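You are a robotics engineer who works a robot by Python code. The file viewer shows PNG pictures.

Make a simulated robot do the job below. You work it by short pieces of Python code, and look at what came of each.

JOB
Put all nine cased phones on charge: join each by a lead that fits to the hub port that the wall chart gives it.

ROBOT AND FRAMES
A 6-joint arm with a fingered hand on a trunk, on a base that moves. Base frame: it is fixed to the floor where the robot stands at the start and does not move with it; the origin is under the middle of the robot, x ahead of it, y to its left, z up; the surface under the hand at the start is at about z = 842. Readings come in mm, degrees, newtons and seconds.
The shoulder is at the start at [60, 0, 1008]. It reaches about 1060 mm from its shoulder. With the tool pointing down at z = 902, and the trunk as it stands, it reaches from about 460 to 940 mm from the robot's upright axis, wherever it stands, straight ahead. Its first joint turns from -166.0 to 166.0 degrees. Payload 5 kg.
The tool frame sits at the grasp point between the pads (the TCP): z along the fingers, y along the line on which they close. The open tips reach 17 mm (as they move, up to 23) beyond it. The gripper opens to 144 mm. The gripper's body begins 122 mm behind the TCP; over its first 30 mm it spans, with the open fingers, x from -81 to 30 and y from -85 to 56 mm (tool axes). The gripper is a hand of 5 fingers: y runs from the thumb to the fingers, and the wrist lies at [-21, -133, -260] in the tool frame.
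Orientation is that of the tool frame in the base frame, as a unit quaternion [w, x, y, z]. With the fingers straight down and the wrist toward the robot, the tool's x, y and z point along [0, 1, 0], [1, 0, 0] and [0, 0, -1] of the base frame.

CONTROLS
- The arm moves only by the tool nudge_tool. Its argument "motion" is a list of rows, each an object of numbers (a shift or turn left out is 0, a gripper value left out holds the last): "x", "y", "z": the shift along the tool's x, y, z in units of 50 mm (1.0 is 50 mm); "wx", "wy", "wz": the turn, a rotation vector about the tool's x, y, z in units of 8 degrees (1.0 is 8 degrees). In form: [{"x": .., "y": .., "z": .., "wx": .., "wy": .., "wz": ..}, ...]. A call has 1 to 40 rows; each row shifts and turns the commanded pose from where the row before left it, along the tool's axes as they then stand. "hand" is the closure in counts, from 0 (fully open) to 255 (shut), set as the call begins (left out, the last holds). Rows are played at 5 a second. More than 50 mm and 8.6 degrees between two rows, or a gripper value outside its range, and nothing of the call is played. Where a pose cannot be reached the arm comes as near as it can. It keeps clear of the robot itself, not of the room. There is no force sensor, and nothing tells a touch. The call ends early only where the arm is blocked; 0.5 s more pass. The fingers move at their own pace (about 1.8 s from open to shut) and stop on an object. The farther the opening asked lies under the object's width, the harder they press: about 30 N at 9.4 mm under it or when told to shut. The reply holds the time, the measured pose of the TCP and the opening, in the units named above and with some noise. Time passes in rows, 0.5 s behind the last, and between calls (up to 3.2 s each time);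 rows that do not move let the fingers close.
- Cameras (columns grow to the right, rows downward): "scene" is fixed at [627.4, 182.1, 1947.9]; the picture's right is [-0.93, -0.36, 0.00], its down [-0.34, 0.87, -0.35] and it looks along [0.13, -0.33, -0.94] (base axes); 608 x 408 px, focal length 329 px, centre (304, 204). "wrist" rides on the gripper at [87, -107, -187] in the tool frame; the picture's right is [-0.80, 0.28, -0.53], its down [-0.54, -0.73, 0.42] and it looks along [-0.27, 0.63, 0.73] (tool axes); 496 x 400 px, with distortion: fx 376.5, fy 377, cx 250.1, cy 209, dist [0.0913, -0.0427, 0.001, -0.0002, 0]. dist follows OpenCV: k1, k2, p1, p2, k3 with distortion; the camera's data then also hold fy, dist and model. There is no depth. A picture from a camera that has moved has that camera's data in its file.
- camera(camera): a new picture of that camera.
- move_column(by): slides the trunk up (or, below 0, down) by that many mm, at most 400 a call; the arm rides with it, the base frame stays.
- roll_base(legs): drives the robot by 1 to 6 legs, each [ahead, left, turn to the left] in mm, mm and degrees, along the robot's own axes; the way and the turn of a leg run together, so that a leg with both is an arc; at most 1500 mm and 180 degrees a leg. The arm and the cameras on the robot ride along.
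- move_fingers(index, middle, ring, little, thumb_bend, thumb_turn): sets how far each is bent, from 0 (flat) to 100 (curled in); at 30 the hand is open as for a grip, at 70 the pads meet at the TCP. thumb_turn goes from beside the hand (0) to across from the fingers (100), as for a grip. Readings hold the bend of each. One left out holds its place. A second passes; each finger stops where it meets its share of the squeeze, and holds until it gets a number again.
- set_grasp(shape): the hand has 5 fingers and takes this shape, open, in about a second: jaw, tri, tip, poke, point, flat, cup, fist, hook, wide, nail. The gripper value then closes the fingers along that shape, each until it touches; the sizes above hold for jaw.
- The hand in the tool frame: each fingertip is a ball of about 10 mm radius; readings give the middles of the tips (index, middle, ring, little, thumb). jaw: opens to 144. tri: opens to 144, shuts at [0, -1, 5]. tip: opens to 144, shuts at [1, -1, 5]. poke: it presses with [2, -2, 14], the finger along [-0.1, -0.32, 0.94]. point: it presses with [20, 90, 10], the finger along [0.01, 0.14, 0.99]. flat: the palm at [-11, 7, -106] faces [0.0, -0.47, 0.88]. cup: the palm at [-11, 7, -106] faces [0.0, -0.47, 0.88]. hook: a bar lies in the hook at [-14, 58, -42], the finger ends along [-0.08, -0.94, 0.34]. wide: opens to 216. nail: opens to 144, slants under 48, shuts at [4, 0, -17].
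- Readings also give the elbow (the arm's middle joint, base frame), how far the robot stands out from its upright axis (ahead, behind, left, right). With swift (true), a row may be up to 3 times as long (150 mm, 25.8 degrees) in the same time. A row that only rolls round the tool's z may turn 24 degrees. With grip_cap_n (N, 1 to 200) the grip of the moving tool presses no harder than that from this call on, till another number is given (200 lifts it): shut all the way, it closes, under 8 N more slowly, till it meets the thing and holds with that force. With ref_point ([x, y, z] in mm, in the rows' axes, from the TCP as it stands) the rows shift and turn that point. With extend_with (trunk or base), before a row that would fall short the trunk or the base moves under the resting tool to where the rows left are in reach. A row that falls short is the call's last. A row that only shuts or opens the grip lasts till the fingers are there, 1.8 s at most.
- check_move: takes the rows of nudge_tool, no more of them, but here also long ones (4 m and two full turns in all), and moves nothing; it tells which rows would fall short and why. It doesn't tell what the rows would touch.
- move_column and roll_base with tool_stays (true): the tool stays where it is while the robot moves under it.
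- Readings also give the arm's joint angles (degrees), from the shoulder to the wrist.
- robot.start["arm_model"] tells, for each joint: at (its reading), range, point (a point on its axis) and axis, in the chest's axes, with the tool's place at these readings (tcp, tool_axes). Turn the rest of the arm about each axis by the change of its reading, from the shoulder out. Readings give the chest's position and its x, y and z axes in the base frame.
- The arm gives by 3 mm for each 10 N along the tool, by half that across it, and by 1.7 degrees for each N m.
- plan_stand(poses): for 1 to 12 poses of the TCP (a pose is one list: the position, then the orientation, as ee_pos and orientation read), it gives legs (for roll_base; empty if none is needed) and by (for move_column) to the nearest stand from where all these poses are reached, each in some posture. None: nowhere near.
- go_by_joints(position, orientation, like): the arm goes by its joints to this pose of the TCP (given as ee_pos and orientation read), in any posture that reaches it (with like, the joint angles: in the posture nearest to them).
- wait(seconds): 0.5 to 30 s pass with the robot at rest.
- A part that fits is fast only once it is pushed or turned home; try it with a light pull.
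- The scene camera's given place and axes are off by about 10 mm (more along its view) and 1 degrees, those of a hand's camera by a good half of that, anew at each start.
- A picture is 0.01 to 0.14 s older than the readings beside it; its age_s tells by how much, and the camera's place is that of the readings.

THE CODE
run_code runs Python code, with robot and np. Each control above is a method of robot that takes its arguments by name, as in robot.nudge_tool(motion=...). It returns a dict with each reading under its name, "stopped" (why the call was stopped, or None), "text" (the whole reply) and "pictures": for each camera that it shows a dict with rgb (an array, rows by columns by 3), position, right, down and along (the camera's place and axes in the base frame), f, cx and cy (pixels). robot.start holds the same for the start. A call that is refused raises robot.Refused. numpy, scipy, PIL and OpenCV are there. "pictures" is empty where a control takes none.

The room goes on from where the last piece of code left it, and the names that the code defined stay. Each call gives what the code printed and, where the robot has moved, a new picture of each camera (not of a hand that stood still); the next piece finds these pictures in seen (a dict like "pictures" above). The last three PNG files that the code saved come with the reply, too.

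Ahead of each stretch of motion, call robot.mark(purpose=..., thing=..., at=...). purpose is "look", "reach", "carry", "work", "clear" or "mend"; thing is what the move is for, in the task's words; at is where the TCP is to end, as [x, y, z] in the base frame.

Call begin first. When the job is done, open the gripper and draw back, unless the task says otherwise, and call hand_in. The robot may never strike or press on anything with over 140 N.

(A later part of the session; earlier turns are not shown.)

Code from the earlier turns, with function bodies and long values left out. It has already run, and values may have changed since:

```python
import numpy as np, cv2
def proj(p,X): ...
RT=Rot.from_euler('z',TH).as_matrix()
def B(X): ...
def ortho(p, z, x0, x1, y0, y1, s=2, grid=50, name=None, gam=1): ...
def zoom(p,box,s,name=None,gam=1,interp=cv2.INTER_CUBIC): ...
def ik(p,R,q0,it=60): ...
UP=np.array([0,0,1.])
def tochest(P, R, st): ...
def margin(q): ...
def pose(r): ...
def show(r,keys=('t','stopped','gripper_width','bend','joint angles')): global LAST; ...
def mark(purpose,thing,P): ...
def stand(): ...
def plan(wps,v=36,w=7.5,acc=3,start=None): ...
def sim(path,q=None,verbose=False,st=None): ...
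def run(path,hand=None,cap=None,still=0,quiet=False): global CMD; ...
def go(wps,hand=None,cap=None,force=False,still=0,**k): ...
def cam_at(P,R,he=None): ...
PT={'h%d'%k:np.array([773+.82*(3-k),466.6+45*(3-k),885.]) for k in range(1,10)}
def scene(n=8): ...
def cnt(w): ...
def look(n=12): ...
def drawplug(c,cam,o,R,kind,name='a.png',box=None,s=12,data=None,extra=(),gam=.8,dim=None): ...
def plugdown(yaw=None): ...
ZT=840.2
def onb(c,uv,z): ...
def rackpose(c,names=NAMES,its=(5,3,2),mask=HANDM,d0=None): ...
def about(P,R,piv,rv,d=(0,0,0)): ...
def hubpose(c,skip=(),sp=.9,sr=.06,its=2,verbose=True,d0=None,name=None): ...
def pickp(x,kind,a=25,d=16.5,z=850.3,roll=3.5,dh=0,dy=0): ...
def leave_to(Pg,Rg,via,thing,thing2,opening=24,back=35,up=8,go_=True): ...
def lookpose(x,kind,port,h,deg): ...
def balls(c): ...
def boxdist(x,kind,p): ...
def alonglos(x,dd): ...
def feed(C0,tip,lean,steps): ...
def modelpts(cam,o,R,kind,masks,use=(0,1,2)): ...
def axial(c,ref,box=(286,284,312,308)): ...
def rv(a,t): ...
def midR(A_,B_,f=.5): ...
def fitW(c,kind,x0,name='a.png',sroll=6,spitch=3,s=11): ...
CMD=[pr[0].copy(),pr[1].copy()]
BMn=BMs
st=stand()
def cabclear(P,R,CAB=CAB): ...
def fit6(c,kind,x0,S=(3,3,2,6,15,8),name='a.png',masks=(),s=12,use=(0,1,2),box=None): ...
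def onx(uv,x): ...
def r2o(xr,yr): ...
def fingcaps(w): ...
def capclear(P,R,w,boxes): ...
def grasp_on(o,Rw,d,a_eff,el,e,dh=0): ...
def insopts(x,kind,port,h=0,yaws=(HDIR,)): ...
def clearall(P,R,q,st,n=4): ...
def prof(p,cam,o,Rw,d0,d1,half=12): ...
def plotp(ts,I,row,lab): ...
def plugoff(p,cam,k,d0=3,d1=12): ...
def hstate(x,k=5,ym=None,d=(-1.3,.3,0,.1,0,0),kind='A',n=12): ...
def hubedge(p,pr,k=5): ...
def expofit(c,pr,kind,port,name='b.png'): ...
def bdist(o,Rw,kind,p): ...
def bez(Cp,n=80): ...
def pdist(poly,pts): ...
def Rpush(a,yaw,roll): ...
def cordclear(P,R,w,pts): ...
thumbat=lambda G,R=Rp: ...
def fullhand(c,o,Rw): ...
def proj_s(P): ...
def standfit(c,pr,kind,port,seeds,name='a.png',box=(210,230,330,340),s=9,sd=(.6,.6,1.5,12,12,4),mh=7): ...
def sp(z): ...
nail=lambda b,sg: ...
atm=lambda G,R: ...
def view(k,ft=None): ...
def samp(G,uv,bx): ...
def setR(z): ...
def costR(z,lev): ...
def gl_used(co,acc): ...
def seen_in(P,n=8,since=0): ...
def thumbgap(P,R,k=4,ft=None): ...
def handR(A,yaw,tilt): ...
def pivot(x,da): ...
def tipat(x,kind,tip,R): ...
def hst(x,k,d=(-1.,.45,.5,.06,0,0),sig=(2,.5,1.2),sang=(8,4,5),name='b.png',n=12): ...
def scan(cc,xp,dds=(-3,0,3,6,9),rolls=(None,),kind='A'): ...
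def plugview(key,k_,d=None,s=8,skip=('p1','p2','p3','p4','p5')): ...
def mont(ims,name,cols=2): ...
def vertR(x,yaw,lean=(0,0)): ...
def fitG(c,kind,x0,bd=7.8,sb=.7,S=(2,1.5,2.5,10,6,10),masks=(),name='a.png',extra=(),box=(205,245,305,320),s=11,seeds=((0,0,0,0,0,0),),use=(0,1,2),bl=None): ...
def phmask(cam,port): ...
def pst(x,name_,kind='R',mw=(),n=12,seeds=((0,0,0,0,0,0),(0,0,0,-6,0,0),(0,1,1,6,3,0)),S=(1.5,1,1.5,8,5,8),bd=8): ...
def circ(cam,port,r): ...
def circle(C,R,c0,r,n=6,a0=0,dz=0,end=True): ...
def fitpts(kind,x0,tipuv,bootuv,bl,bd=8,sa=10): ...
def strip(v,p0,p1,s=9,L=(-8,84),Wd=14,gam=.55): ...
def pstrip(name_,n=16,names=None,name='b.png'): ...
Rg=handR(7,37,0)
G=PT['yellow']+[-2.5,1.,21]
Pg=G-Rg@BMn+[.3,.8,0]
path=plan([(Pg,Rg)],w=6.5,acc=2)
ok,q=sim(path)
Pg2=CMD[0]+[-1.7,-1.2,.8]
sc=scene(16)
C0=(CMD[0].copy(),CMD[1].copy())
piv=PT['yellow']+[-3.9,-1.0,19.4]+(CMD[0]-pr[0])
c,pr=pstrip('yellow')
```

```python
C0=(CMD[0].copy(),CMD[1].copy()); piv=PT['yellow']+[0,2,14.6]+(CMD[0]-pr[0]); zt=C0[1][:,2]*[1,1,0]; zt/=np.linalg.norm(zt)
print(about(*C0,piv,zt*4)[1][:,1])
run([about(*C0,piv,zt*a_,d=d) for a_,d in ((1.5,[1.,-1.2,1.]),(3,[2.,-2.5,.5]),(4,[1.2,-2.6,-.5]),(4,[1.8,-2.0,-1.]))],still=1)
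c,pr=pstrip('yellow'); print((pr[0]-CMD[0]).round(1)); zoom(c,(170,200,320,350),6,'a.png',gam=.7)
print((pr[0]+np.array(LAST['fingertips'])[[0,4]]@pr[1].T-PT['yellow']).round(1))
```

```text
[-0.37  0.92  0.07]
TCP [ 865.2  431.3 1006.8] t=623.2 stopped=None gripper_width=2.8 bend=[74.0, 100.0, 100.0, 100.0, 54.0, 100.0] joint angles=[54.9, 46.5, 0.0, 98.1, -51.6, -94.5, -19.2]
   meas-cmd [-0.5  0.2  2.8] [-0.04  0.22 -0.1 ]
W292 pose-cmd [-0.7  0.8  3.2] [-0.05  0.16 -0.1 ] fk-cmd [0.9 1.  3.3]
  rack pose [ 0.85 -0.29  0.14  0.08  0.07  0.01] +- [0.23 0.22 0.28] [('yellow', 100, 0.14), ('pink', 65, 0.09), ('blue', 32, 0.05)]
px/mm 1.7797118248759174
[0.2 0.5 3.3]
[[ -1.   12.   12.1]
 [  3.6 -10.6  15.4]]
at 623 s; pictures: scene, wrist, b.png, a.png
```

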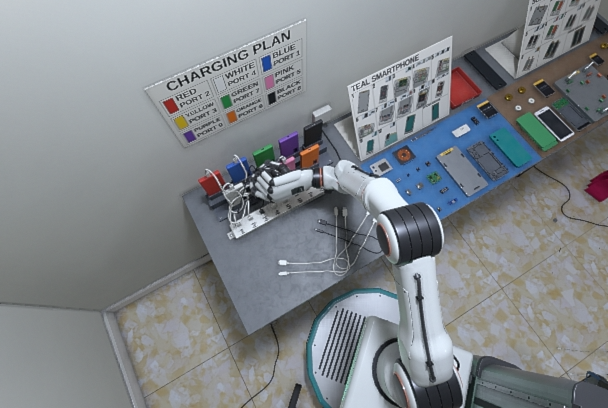

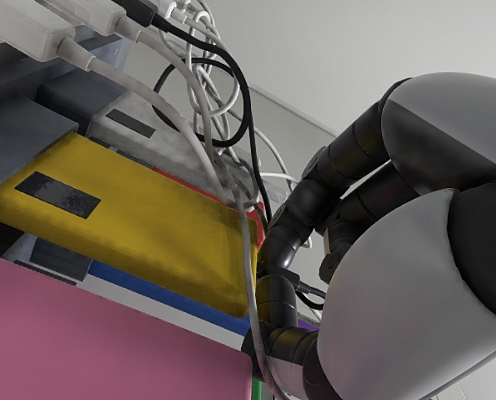

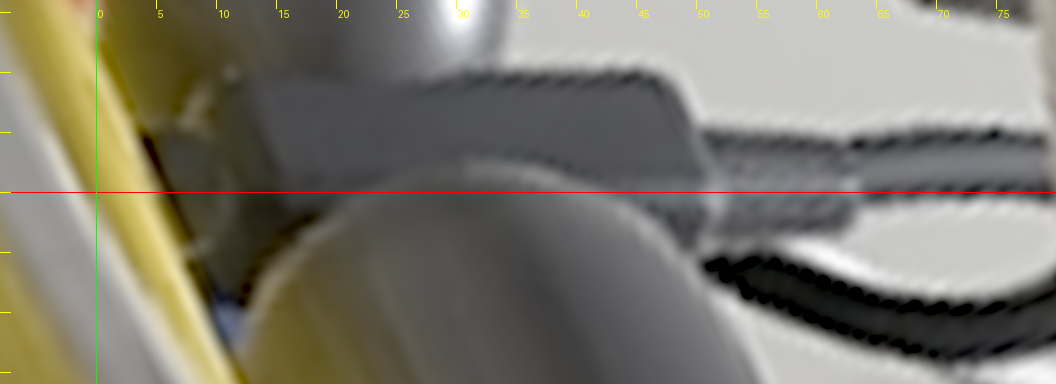

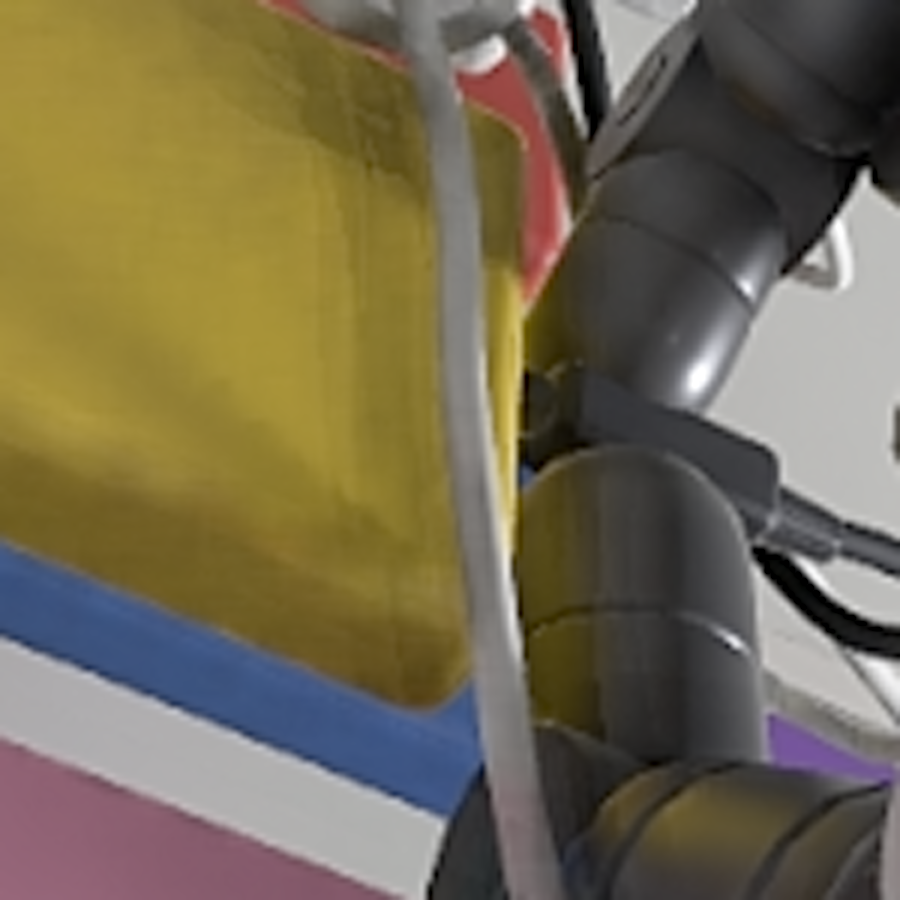

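```python
run([(CMD[0]+UP*2,CMD[1]),(CMD[0]+UP*3.6,CMD[1])])
run([tuple(CMD)],hand=cnt(15))
Rs=midR(C0[1],CMD[1],.5); G=PT['yellow']+UP*(4.8+23.3+5.5); Ps=G-Rs@np.array([3.6,-1.8,-16.9])+[-.5,0,1.]; print(Ps-CMD[0])
go([(Ps,Rs)],v=10,acc=2)
c,pr=pstrip('yellow'); print((pr[0]-CMD[0]).round(1)); zoom(c,(170,200,320,350),6,'a.png',gam=.7)
print((pr[0]+np.array(LAST['fingertips'])[[0,4]]@pr[1].T-PT['yellow']).round(1))
```

```text
TCP [ 863.9  432.9 1007.1] t=623.8 stopped=None gripper_width=2.8 bend=[75.0, 100.0, 100.0, 100.0, 54.0, 100.0] joint angles=[54.9, 46.3, 0.0, 98.2, -51.6, -94.5, -19.1]
   meas-cmd [-1.7  1.8 -0.5] [ 0.06  0.38 -0.12]
TCP [ 864.9  431.8 1005.6] t=625.1 stopped=None gripper_width=17.4 bend=[73.0, 93.0, 95.0, 96.0, 50.0, 100.0] joint angles=[54.9, 46.6, 0.0, 98.0, -51.5, -94.6, -19.2]
   meas-cmd [-0.7  0.7 -2. ] [ 0.    0.16 -0.12]
[-1.91  0.74 21.2 ]
  sim: rows 4 err 0.0 jump 1 margin 47 q5 93..95 clear 13 ('thumb', 'front') q [ 55.  43.   0. 100. -53. -93. -19.]
TCP [ 864.   432.6 1026.7] t=626.4 stopped=None gripper_width=16.6 bend=[73.0, 93.0, 95.0, 96.0, 52.0, 100.0] joint angles=[54.7, 43.1, 0.0, 99.7, -52.9, -92.9, -19.4]
   meas-cmd [ 0.3  0.8 -2.1] [ 0.25  0.25 -0.24]
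W293 pose-cmd [ 0.3  1.1 -1.8] [ 0.26  0.29 -0.26] fk-cmd [0.6 1.8 0.2]
  rack pose [ 0.27 -0.1   0.49  0.11  0.03  0.05] +- [0.21 0.19 0.1 ] [('green', 21, 0.14), ('yellow', 119, 0.14), ('pink', 83, 0.09), ('blue', 55, 0.1)]
px/mm 1.8562458151232197
[ 0.5  1.  -1.3]
[[ -7.3  20.8  34. ]
 [  5.8 -15.3  33. ]]
at 626 s; pictures: scene, wrist, b.png, a.png
```

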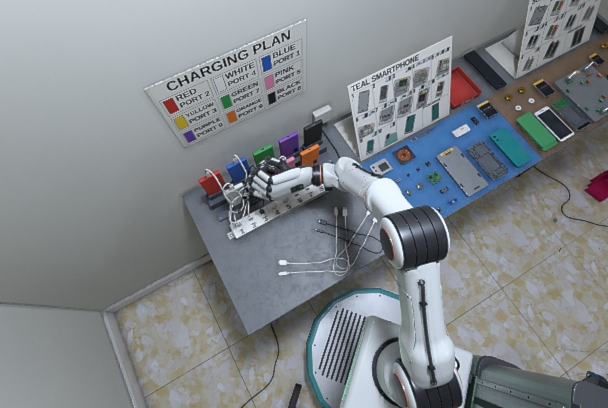

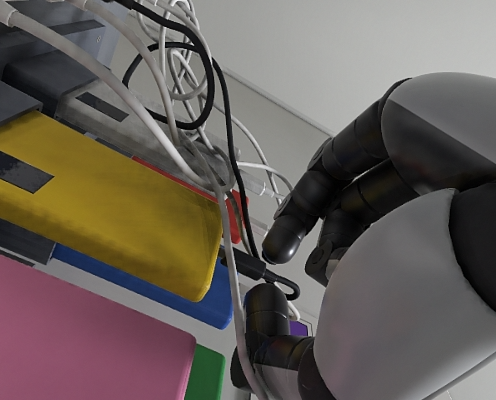

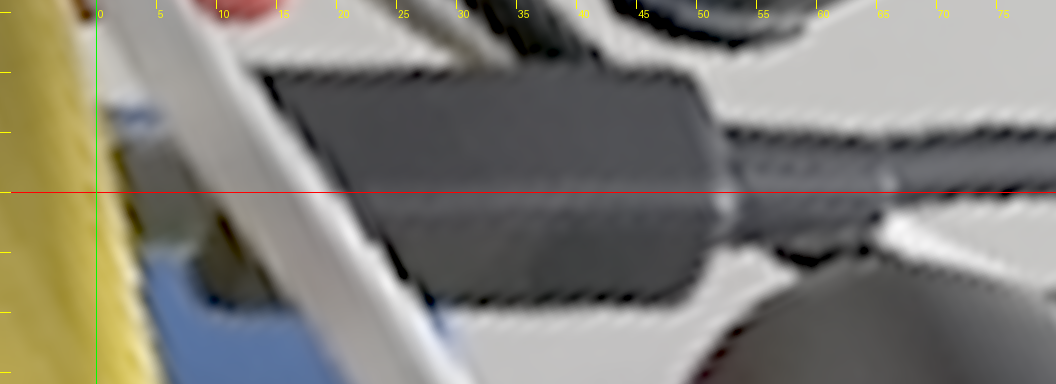

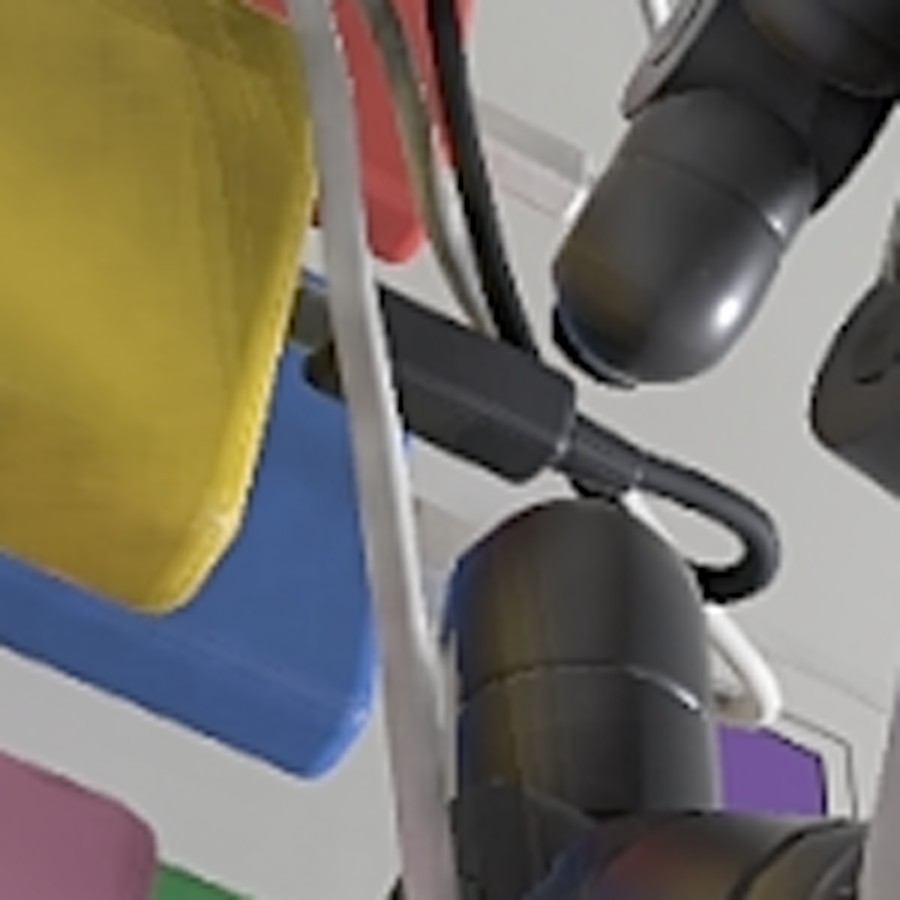

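```python
piv=G+(CMD[0]-pr[0])
Ps,Rs=about(CMD[0],CMD[1],piv,[0,0,-8],d=[-.2,-1.2,0])
run([(Ps,Rs),(Ps,Rs)]); run([(Ps,Rs)],hand=255,cap=14,still=2)
NY=['green','yellow','pink','blue']
c,pr=pstrip('yellow'); print((pr[0]-CMD[0]).round(1)); zoom(c,(170,200,320,350),6,'a.png',gam=.7)
print((pr[0]+np.array(LAST['fingertips'])[[0,4]]@pr[1].T-PT['yellow']).round(1))
```

```text
TCP [ 863.8  429.  1027.9] t=627.1 stopped=None gripper_width=16.6 bend=[73.0, 93.0, 95.0, 96.0, 52.0, 100.0] joint angles=[52.9, 39.3, 0.0, 106.7, -46.7, -86.4, -26.8]
   meas-cmd [-0.8  0.6 -0.9] [-0.05  0.23 -0.14]
TCP [ 864.4  430.1 1028. ] t=629.0 stopped=None gripper_width=0.7 bend=[75.0, 100.0, 100.0, 100.0, 55.0, 100.0] joint angles=[53.0, 39.3, 0.0, 106.6, -46.9, -86.3, -26.6]
   meas-cmd [-0.3  1.6 -0.8] [-0.22  0.42  0.09]
W294 pose-cmd [-0.2  1.  -1.7] [-0.2   0.41  0.02] fk-cmd [0.5 1.  0.6]
  rack pose [-0.41 -0.66  1.04  0.1  -0.02  0.06] +- [0.27 0.18 0.1 ] [('green', 59, 0.08), ('yellow', 96, 0.56), ('pink', 76, 0.09), ('blue', 29, 0.11)]
px/mm 1.8407856246873437
[-0.6  0.4 -0.6]
[[ -3.8  10.7  33.2]
 [  0.1 -10.3  34.3]]
at 629 s; pictures: scene, wrist, b.png, a.png
```

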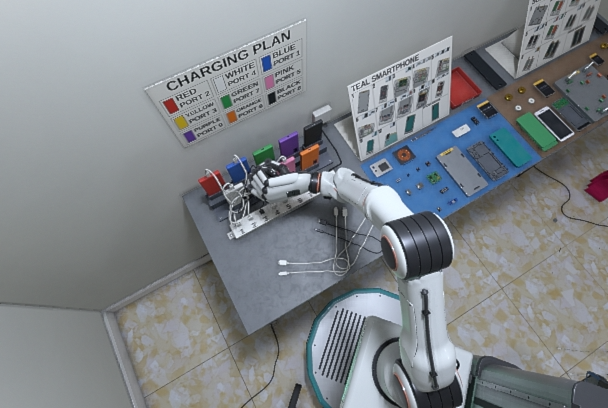

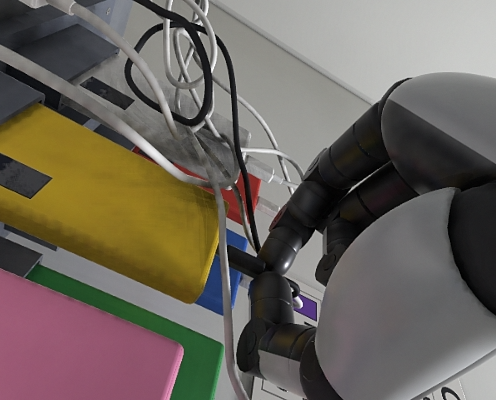

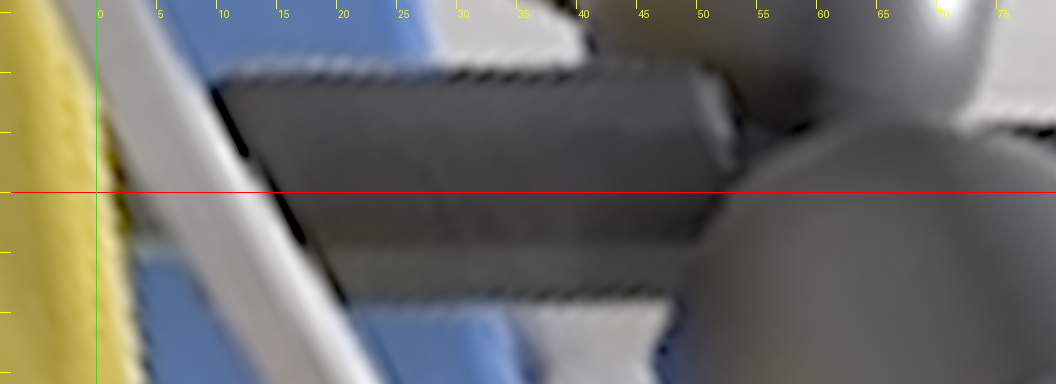

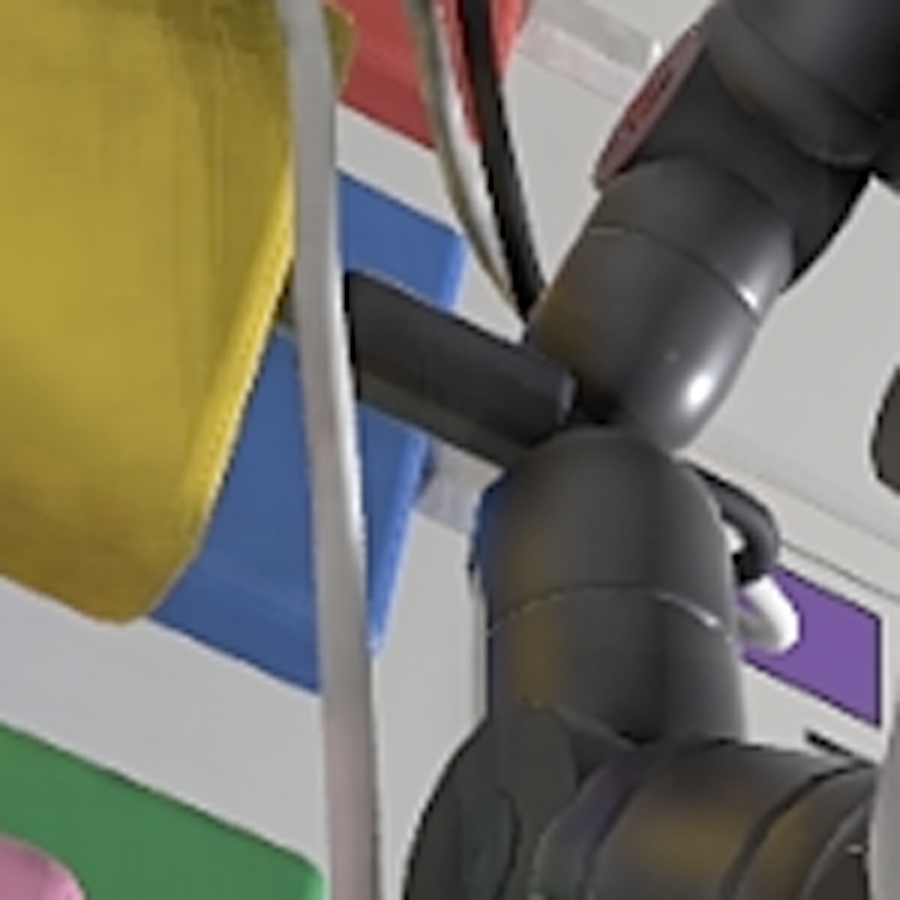

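```python
mark('work','round plug into the yellow phone',Ps-UP*6)
run([(Ps-UP*d+[a,b,0],Rs) for d,a,b in ((2.5,.4,0),(5,.6,0),(7.5,.9,.4),(9.5,.4,-.4),(11,.6,0))],cap=15,still=1)
c,pr=pstrip('yellow'); print((pr[0]-CMD[0]).round(1)); zoom(c,(170,200,320,350),6,'a.png',gam=.7)
print((pr[0]+np.array(LAST['fingertips'])[[0,4]]@pr[1].T-PT['yellow']).round(1))
```

```text
TCP [ 864.4  430.4 1023.2] t=630.4 stopped=None gripper_width=0.6 bend=[75.0, 100.0, 100.0, 100.0, 56.0, 100.0] joint angles=[52.9, 40.2, 0.0, 106.3, -46.6, -86.5, -27.2]
   meas-cmd [-0.8  1.9  5.4] [-0.27  0.12 -0.04]
W295 pose-cmd [-1.1  1.7  5.8] [-0.2   0.16  0.04] fk-cmd [0.5 1.9 4.8]
  rack pose [ 0.64 -0.84 -0.69  0.08  0.03  0.08] +- [0.24 0.17 0.11] [('green', 50, 0.07), ('yellow', 83, 0.63), ('pink', 79, 0.08), ('blue', 19, 0.21)]
px/mm 1.8301838414644371
[-0.5  0.8  5.1]
[[-3.1 11.1 28. ]
 [ 0.  -8.9 30.4]]
at 630 s; pictures: scene, wrist, b.png, a.png
```

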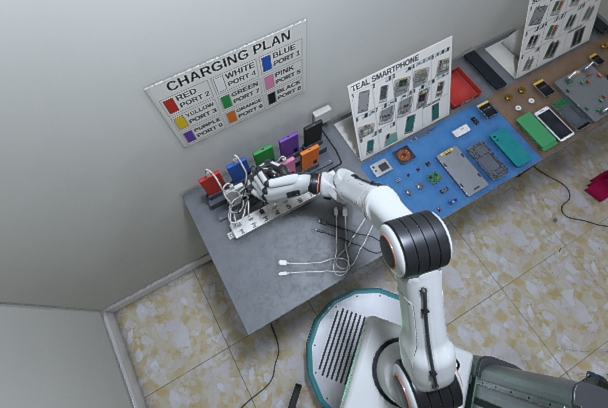

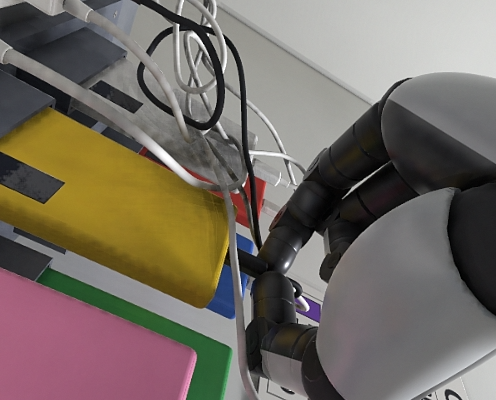

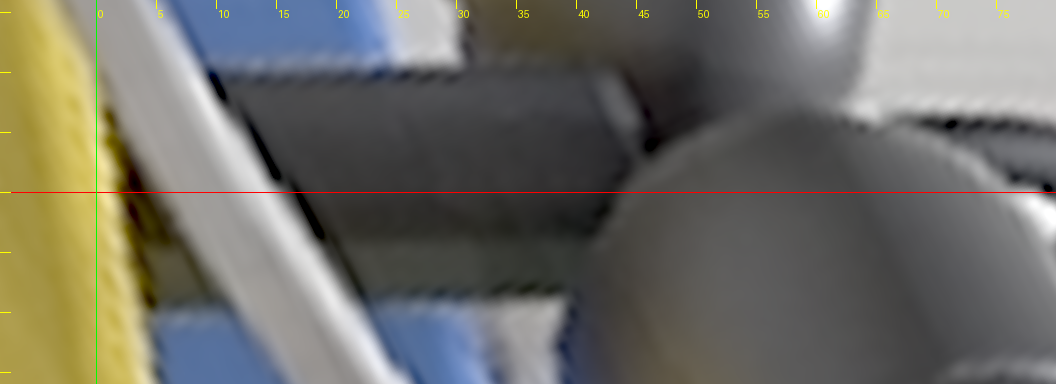

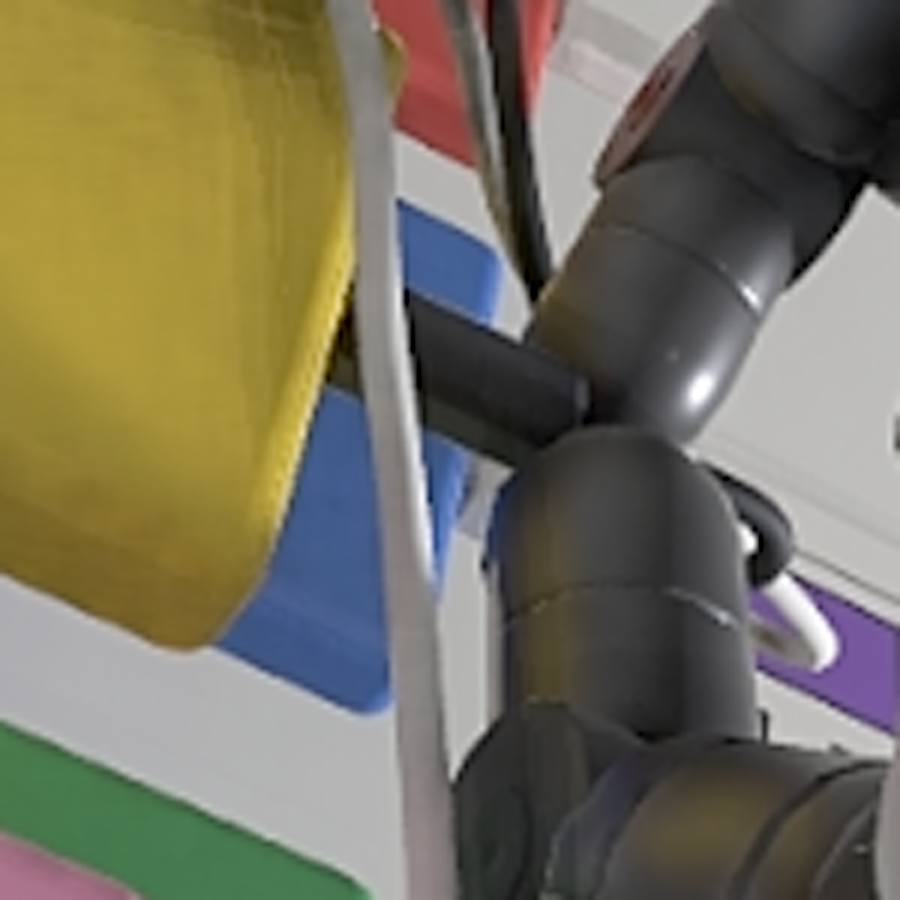

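```python
C1=CMD[0].copy()
run([(C1+UP*d,Rs) for d in (3,6,8.5,10)],still=1)
c,pr=pstrip('yellow'); print((pr[0]-CMD[0]).round(1))
print((pr[0]+np.array(LAST['fingertips'])[[0,4]]@pr[1].T-PT['yellow']).round(1))
sc=scene(32); ortho(sc,ZT+3,430,760,50,560,s=2.6,name='a.png',gam=.8)
```

```text
TCP [ 865.1  428.9 1028.6] t=632.1 stopped=None gripper_width=0.8 bend=[75.0, 100.0, 100.0, 100.0, 56.0, 100.0] joint angles=[53.0, 39.5, 0.0, 106.4, -46.8, -86.5, -26.7]
   meas-cmd [-0.2  0.4  0.8] [-0.12  0.19 -0.05]
W296 pose-cmd [ 0.4 -0.5 -0. ] [-0.12  0.26 -0.06] fk-cmd [0.7 1.  1.5]
  rack pose [-0.29  0.74 -0.5   0.07  0.    0.14] +- [0.25 0.17 0.1 ] [('green', 60, 0.07), ('yellow', 87, 0.64), ('pink', 78, 0.1), ('blue', 29, 0.18)]
px/mm 1.843196620390806
[ 0.1  0.3 -0.5]
[[ -1.7   9.6  31.4]
 [  1.1 -11.1  32.9]]
at 632 s; pictures: scene, wrist, b.png, a.png
```

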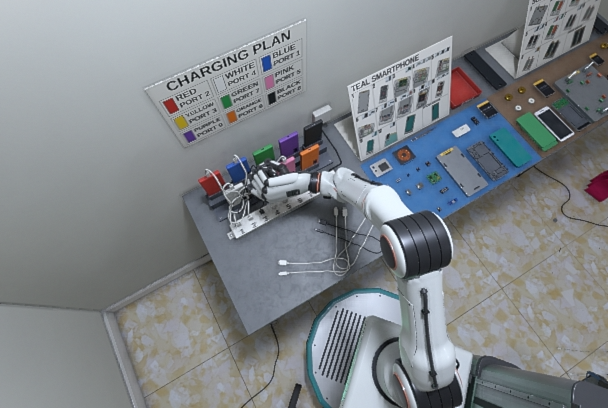

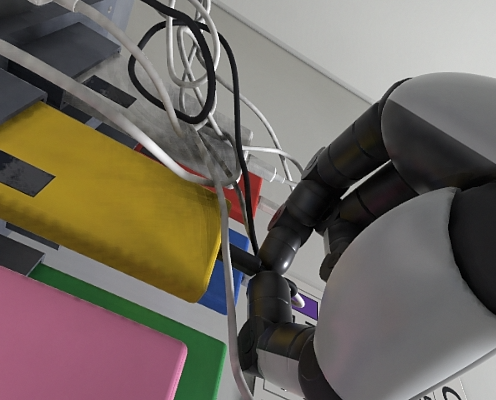

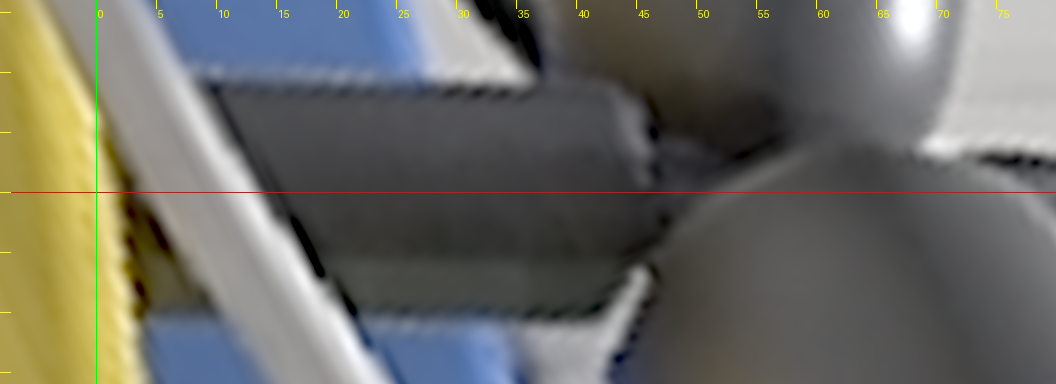

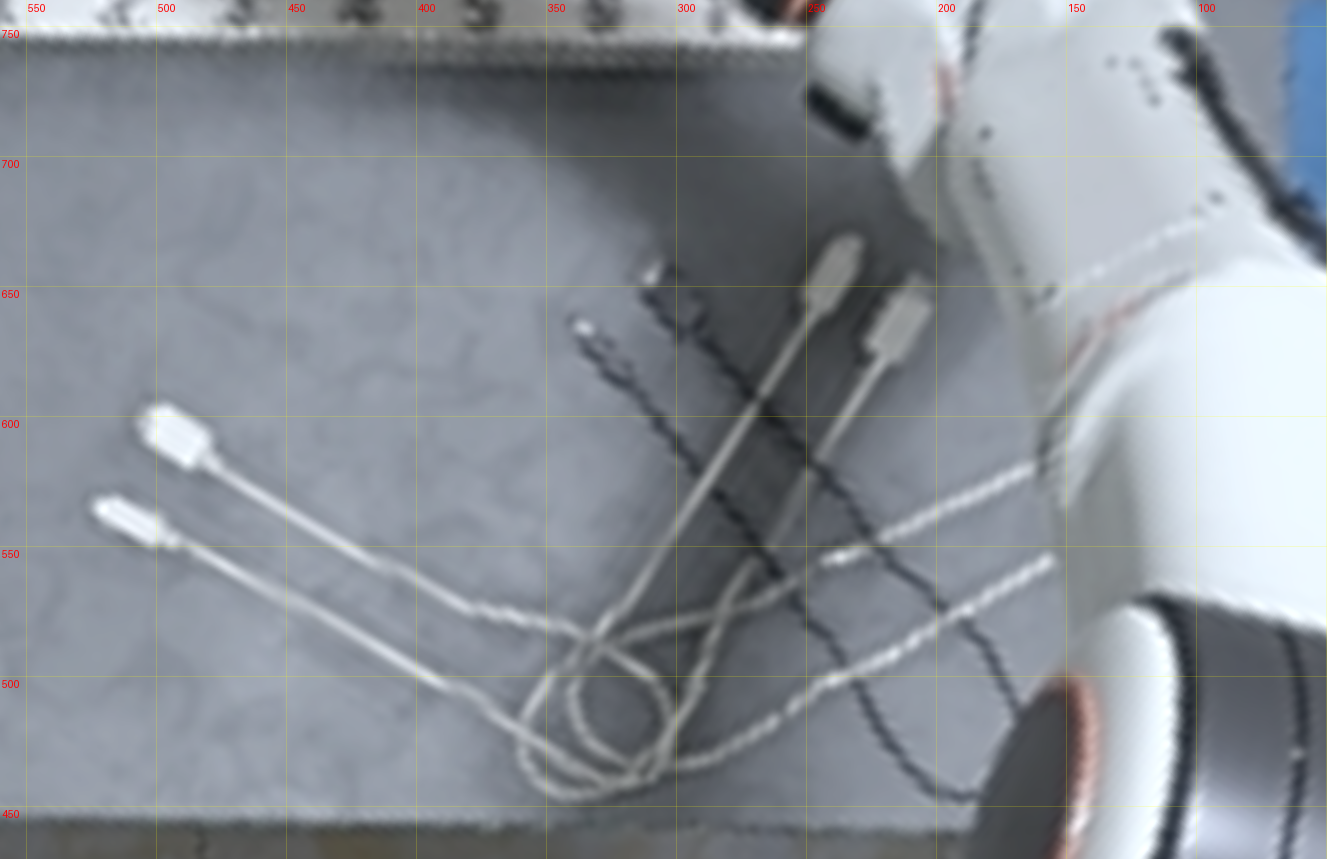

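```python
PK={'6A':(599,502,55),'6C':(562,519,62),'7A':(645,210,-28),'7C':(662,236,-28),'8A':(562,125,-66),'8C':(599,130,-66),'9A':(652,308,38),'9R':(631,336,40)}
POS={k:pickp(v,'A',a=22,d=17,z=850.3,roll=2) for k,v in PK.items()}
xa=np.array([20,-2,-6,22,0,0.]); xc=np.array([18,-2,-8,12,0,0.])
for k in (6,7,8,9): R_=handR(25,0,0); POS['h%d'%k]=(tipat(xa,'A',PT['h%d'%k]-UP*4,R_),R_)
for nm in ('orange','green','purple','black'):
    for yw in (-37,0,37):
        R_=handR(14,yw,0); POS[nm[:2]+str(yw)]=(tipat(xc,'C',PT[nm]-UP*4,R_),R_)
def best(P,R,st_):
    p,r=tochest(P,R,st_); out=[]
    for w in ((-60,-80,-20),(-120,-100,100),(-140,-130,60),(20,-60,-90),(-100,-60,160),(100,-80,-120),(130,-100,-60)):
        q,e=ik(p,r,np.array([-np.degrees(np.arctan2(p[1],p[0]-60)),40,0,90,*w]),it=40)
        if e==0 and q[5]<0: out.append((min(margin(q),abs(q[5])),q))
    return max(out,key=lambda o:o[0]) if out else (-1,None)
import time; t0=time.time()
print(' '*16,' '.join('%5s'%k for k in POS))
for s_ in [st[:3],(40,330,38.7),(0,330,38.7),(105,200,38.7),(105,100,38.7),(40,200,38.7),(40,100,38.7),(105,450,38.7),(40,450,38.7),(0,200,38.7)]:
    s4=(*s_,1148.3); print('%4d %4d %5.1f '%tuple(s_),' '.join('%5d'%best(*POS[k],s4)[0] for k in POS))
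print(time.time()-t0)
```

```text
6A    6C    7A    7C    8A    8C    9A    9R    h6    h7    h8    h9 or-37   or0  or37 gr-37   gr0  gr37 pu-37   pu0  pu37 bl-37   bl0  bl37
 103  327  38.7     -1    -1    27    24     3    -1     4     0    27    30    34    39    25    41    43    34    42    58    34    48    47    37    57    16
  40  330  38.7      8     3    24    20    -1    -1    15    11    38    41    45    50    36    54    34    42    56    37    42    62    -1    42    66    -1
   0  330  38.7     15     9    21    17    -1    -1    22    18    46    49    53    58    45    63    -1    37    59    -1    37    65    -1    38    60    -1
 105  200  38.7     10     6    13     9    -1    -1     6     4    22    22    24    27    23    31    57    40    39    67    35    40    61    33    45    51
 105  100  38.7     23    19     1    -1    -1    -1    13    12    22    21    21    22    27    28    58    49    42    68    40    39    67    34    40    62
  40  200  38.7     19    14    11     7    -1    -1    17    14    33    34    36    38    35    44    57    42    52    52    42    54    44    42    59    23
  40  100  38.7     31    26     0    -1    -1    -1    23    22    34    33    33    33    39    41    62    43    45    55    42    52    53    42    54    46
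 105  450  38.7     -1    -1    28    30    12     8     9     5    37    43    49    56    32    56    17    34    50    43    38    61    -1    46    64    -1
  40  450  38.7      6     1    34    31     6     2    19    15    49    54    60    59    44    64    -1    42    65    -1    42    64    -1    43    50    -1
   0  200  38.7     25    19     9     6    -1    -1    24    21    41    42    43    46    43    52    45    38    49    31    37    56    -1    37    63    -1
37.439903020858765
at 632 s; pictures: none, as the robot has not moved
```

```python
zt=CMD[1][:,2]*[1,1,0]; zt/=np.linalg.norm(zt); C1=CMD[0].copy()
Pw=C1-zt*50+UP*38
mark('clear','round plug in the yellow phone',Pw)
run([tuple(CMD)],hand=cnt(20))
go([(C1-zt*14+UP*13,None),(Pw,None)],v=18,acc=2)
c=look(16); pr=rackpose(c,NY); zoom(c,(100,150,330,400),4,'a.png',gam=.7)
sc=scene(16); zoom(sc,(195,125,335,245),7.5,'b.png',gam=.8)
```

```text
TCP [ 864.7  429.1 1029.1] t=634.0 stopped=None gripper_width=19.2 bend=[72.0, 93.0, 95.0, 96.0, 50.0, 100.0] joint angles=[53.0, 39.5, 0.0, 106.4, -46.9, -86.4, -26.6]
   meas-cmd [-0.6  0.6  1.3] [-0.12  0.19 -0.05]
  sim: rows 5 err 0.0 jump 2 margin 32 q5 87..89 clear 35 ('knuckle', 'front') q [ 56.  31.   0. 115. -48. -89. -25.]
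TCP [ 815.9  416.9 1064.5] t=635.5 stopped=None gripper_width=19.2 bend=[72.0, 93.0, 95.0, 96.0, 50.0, 100.0] joint angles=[55.9, 30.3, 0.0, 115.7, -48.6, -88.4, -25.4]
   meas-cmd [-0.9  0.8 -1.3] [-0.12  0.19 -0.05]
W297 pose-cmd [-0.4  0.1 -1.1] [-0.15  0.27 -0.09] fk-cmd [0.4 0.9 0. ]
  rack pose [-0.55 -0.5   0.19  0.04 -0.    0.06] +- [0.28 0.16 0.07] [('green', 59, 0.1), ('yellow', 83, 0.16), ('pink', 46, 0.21), ('blue', 55, 0.19)]
at 636 s; pictures: scene, wrist, a.png, b.png
```

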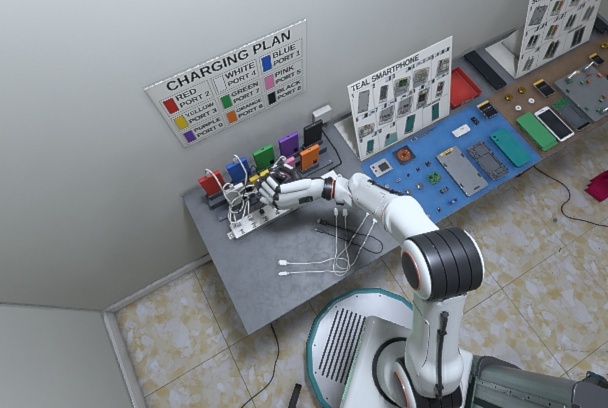

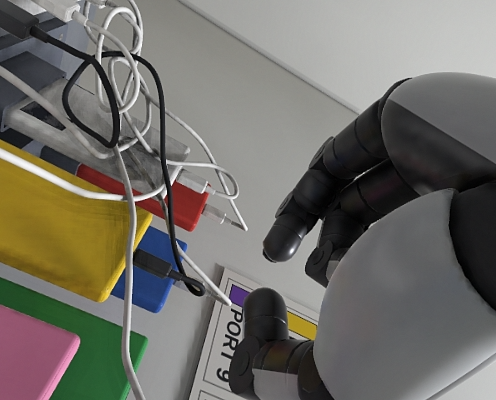

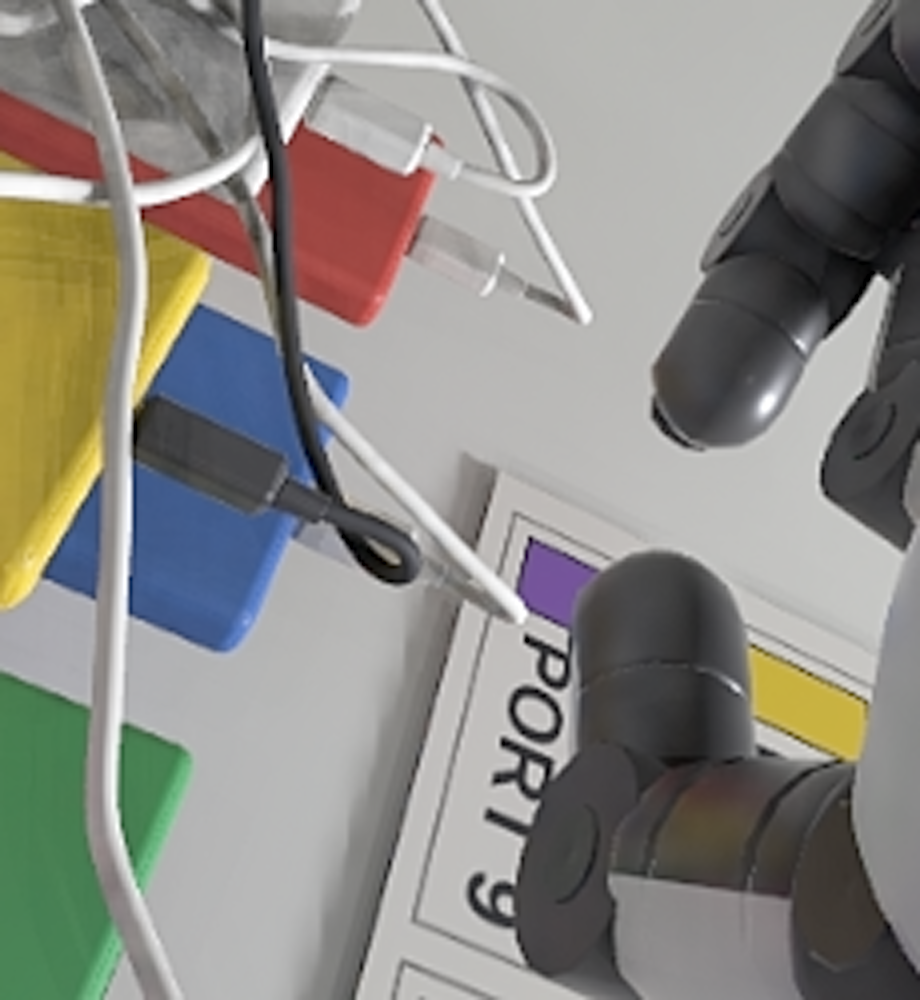

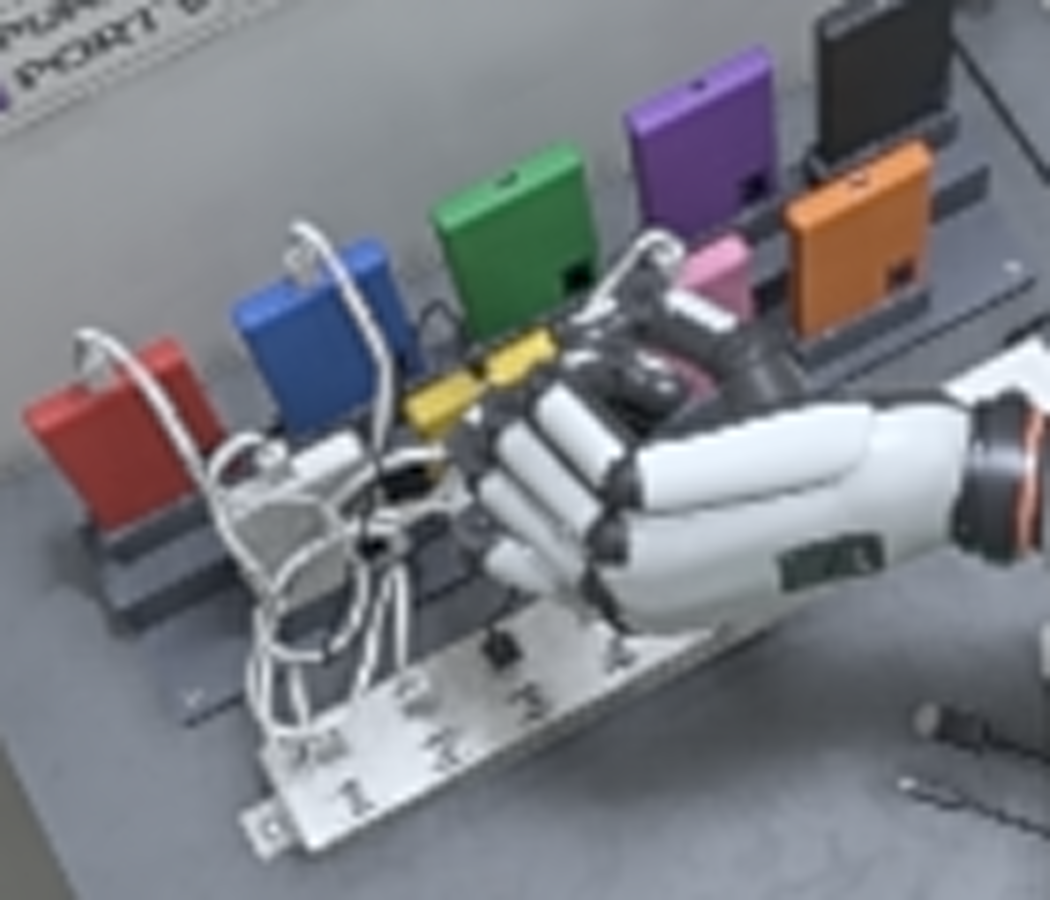

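```python
P6,R6=pickp((599,502,55),'A',a=24,d=17,z=850.3,roll=2)
mark('reach','hub plug of a white lead (orange phone)',P6)
P0_,R0_=pose(LAST); dP=CMD[0]-P0_; dR=CMD[1]@R0_.T
r=robot.roll_base(legs=[[-119,-30,0]]); show(r); ST=st=stand(); P_,R_=pose(r); CMD=[P_+dP,dR@R_]; print(st,r['stopped'])
for k_ in ('W268','W269','W242','W243'):
    print(k_,proj(view(k_),B(np.array([599,502,844.]))).round())
print(seen_in([599,502,844],n=8,since=200))
```

```text
TCP [ 744.   319.  1064.2] t=636.9 stopped=None gripper_width=19.2 bend=[72.0, 93.0, 95.0, 96.0, 50.0, 100.0] joint angles=[55.9, 30.4, 0.0, 115.6, -48.6, -88.4, -25.4]
(np.float64(28.848465075986056), np.float64(229.21137856301903), np.float64(38.72971028940104), np.float64(1147.7)) None
W268 [343. 455.]
W269 [368. 449.]
W242 [438. 289.]
W243 [469. 281.]
[(188, 'W223', [168, 341]), (190, 'W220', [61, 306]), (191, 'W225', [179, 313]), (193, 'W222', [168, 346]), (195, 'W224', [176, 318]), (198, 'W221', [134, 301]), (250, 'W238', [247, 183]), (254, 'W237', [248, 201])]
at 637 s; pictures: scene, wrist
```

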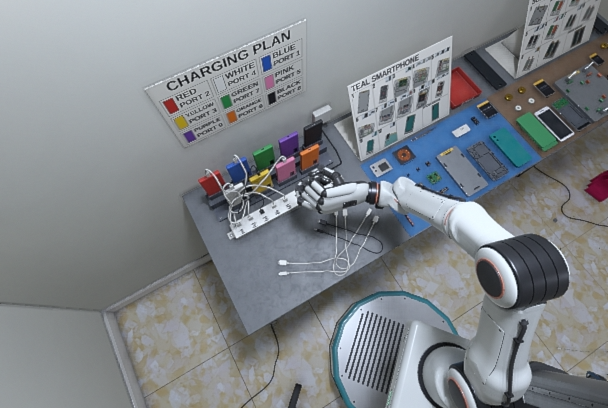

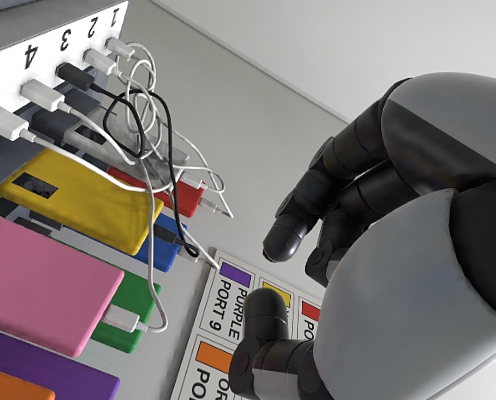

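```python
c=look(16); pr=rackpose(c,['yellow','pink','green','purple','blue']); cam=cam_at(*pr); hubpose(c,skip=('p1','p2','p3','p4','p5'))
def phoneview(c,cam,nm,kind='C',s=8):
    m=proj(cam,B(PT[nm]+UP*12)).astype(int); y0=max(0,min(m[1]-30,340))
    return drawplug(c,cam,B(PT[nm]),RT@plugdown(),kind,None,box=(m[0]-36,y0,m[0]+36,y0+60),s=s,gam=.7)
mont([phoneview(c,cam,'pink'),phoneview(c,cam,'yellow','R'),phoneview(c,cam,'white'),phoneview(c,cam,'red')],'a.png')
sc=scene(32); ortho(sc,ZT+4,430,700,250,560,s=3.5,name='b.png',gam=.9)
v=view('W238'); g=onb(v,(247,183),ZT+4); xw,_=fitW(v,'A',[599,502,55,0,0],name='c.png')
```

```text
W298 pose-cmd [-1.4  0.6 -1. ] [-0.15  0.25 -0.03] fk-cmd [-1.1  1.5  0.1]
  rack pose [ 0.14  0.45 -0.29  0.05 -0.01 -0.01] +- [0.43 0.25 0.16] [('yellow', 40, 0.29), ('pink', 45, 0.1), ('green', 51, 0.18), ('purple', 21, 0.07), ('blue', 38, 0.16)]
  hub pose [-0.78  0.77  0.06  0.05  0.01 -0.04] +- [0.4  0.51 0.32] [('d1', np.float64(0.97), [-0.0, -0.1]), ('d2', np.float64(0.97), [0.0, -0.1]), ('d3', np.float64(0.97), [0.0, 0.1]), ('d4', np.float64(0.97), [-0.0, 0.1])]
   bench fit 79.0 [597.4 500.5  56.8   3.   -3.3]
at 637 s; pictures: a.png, b.png, c.png
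```

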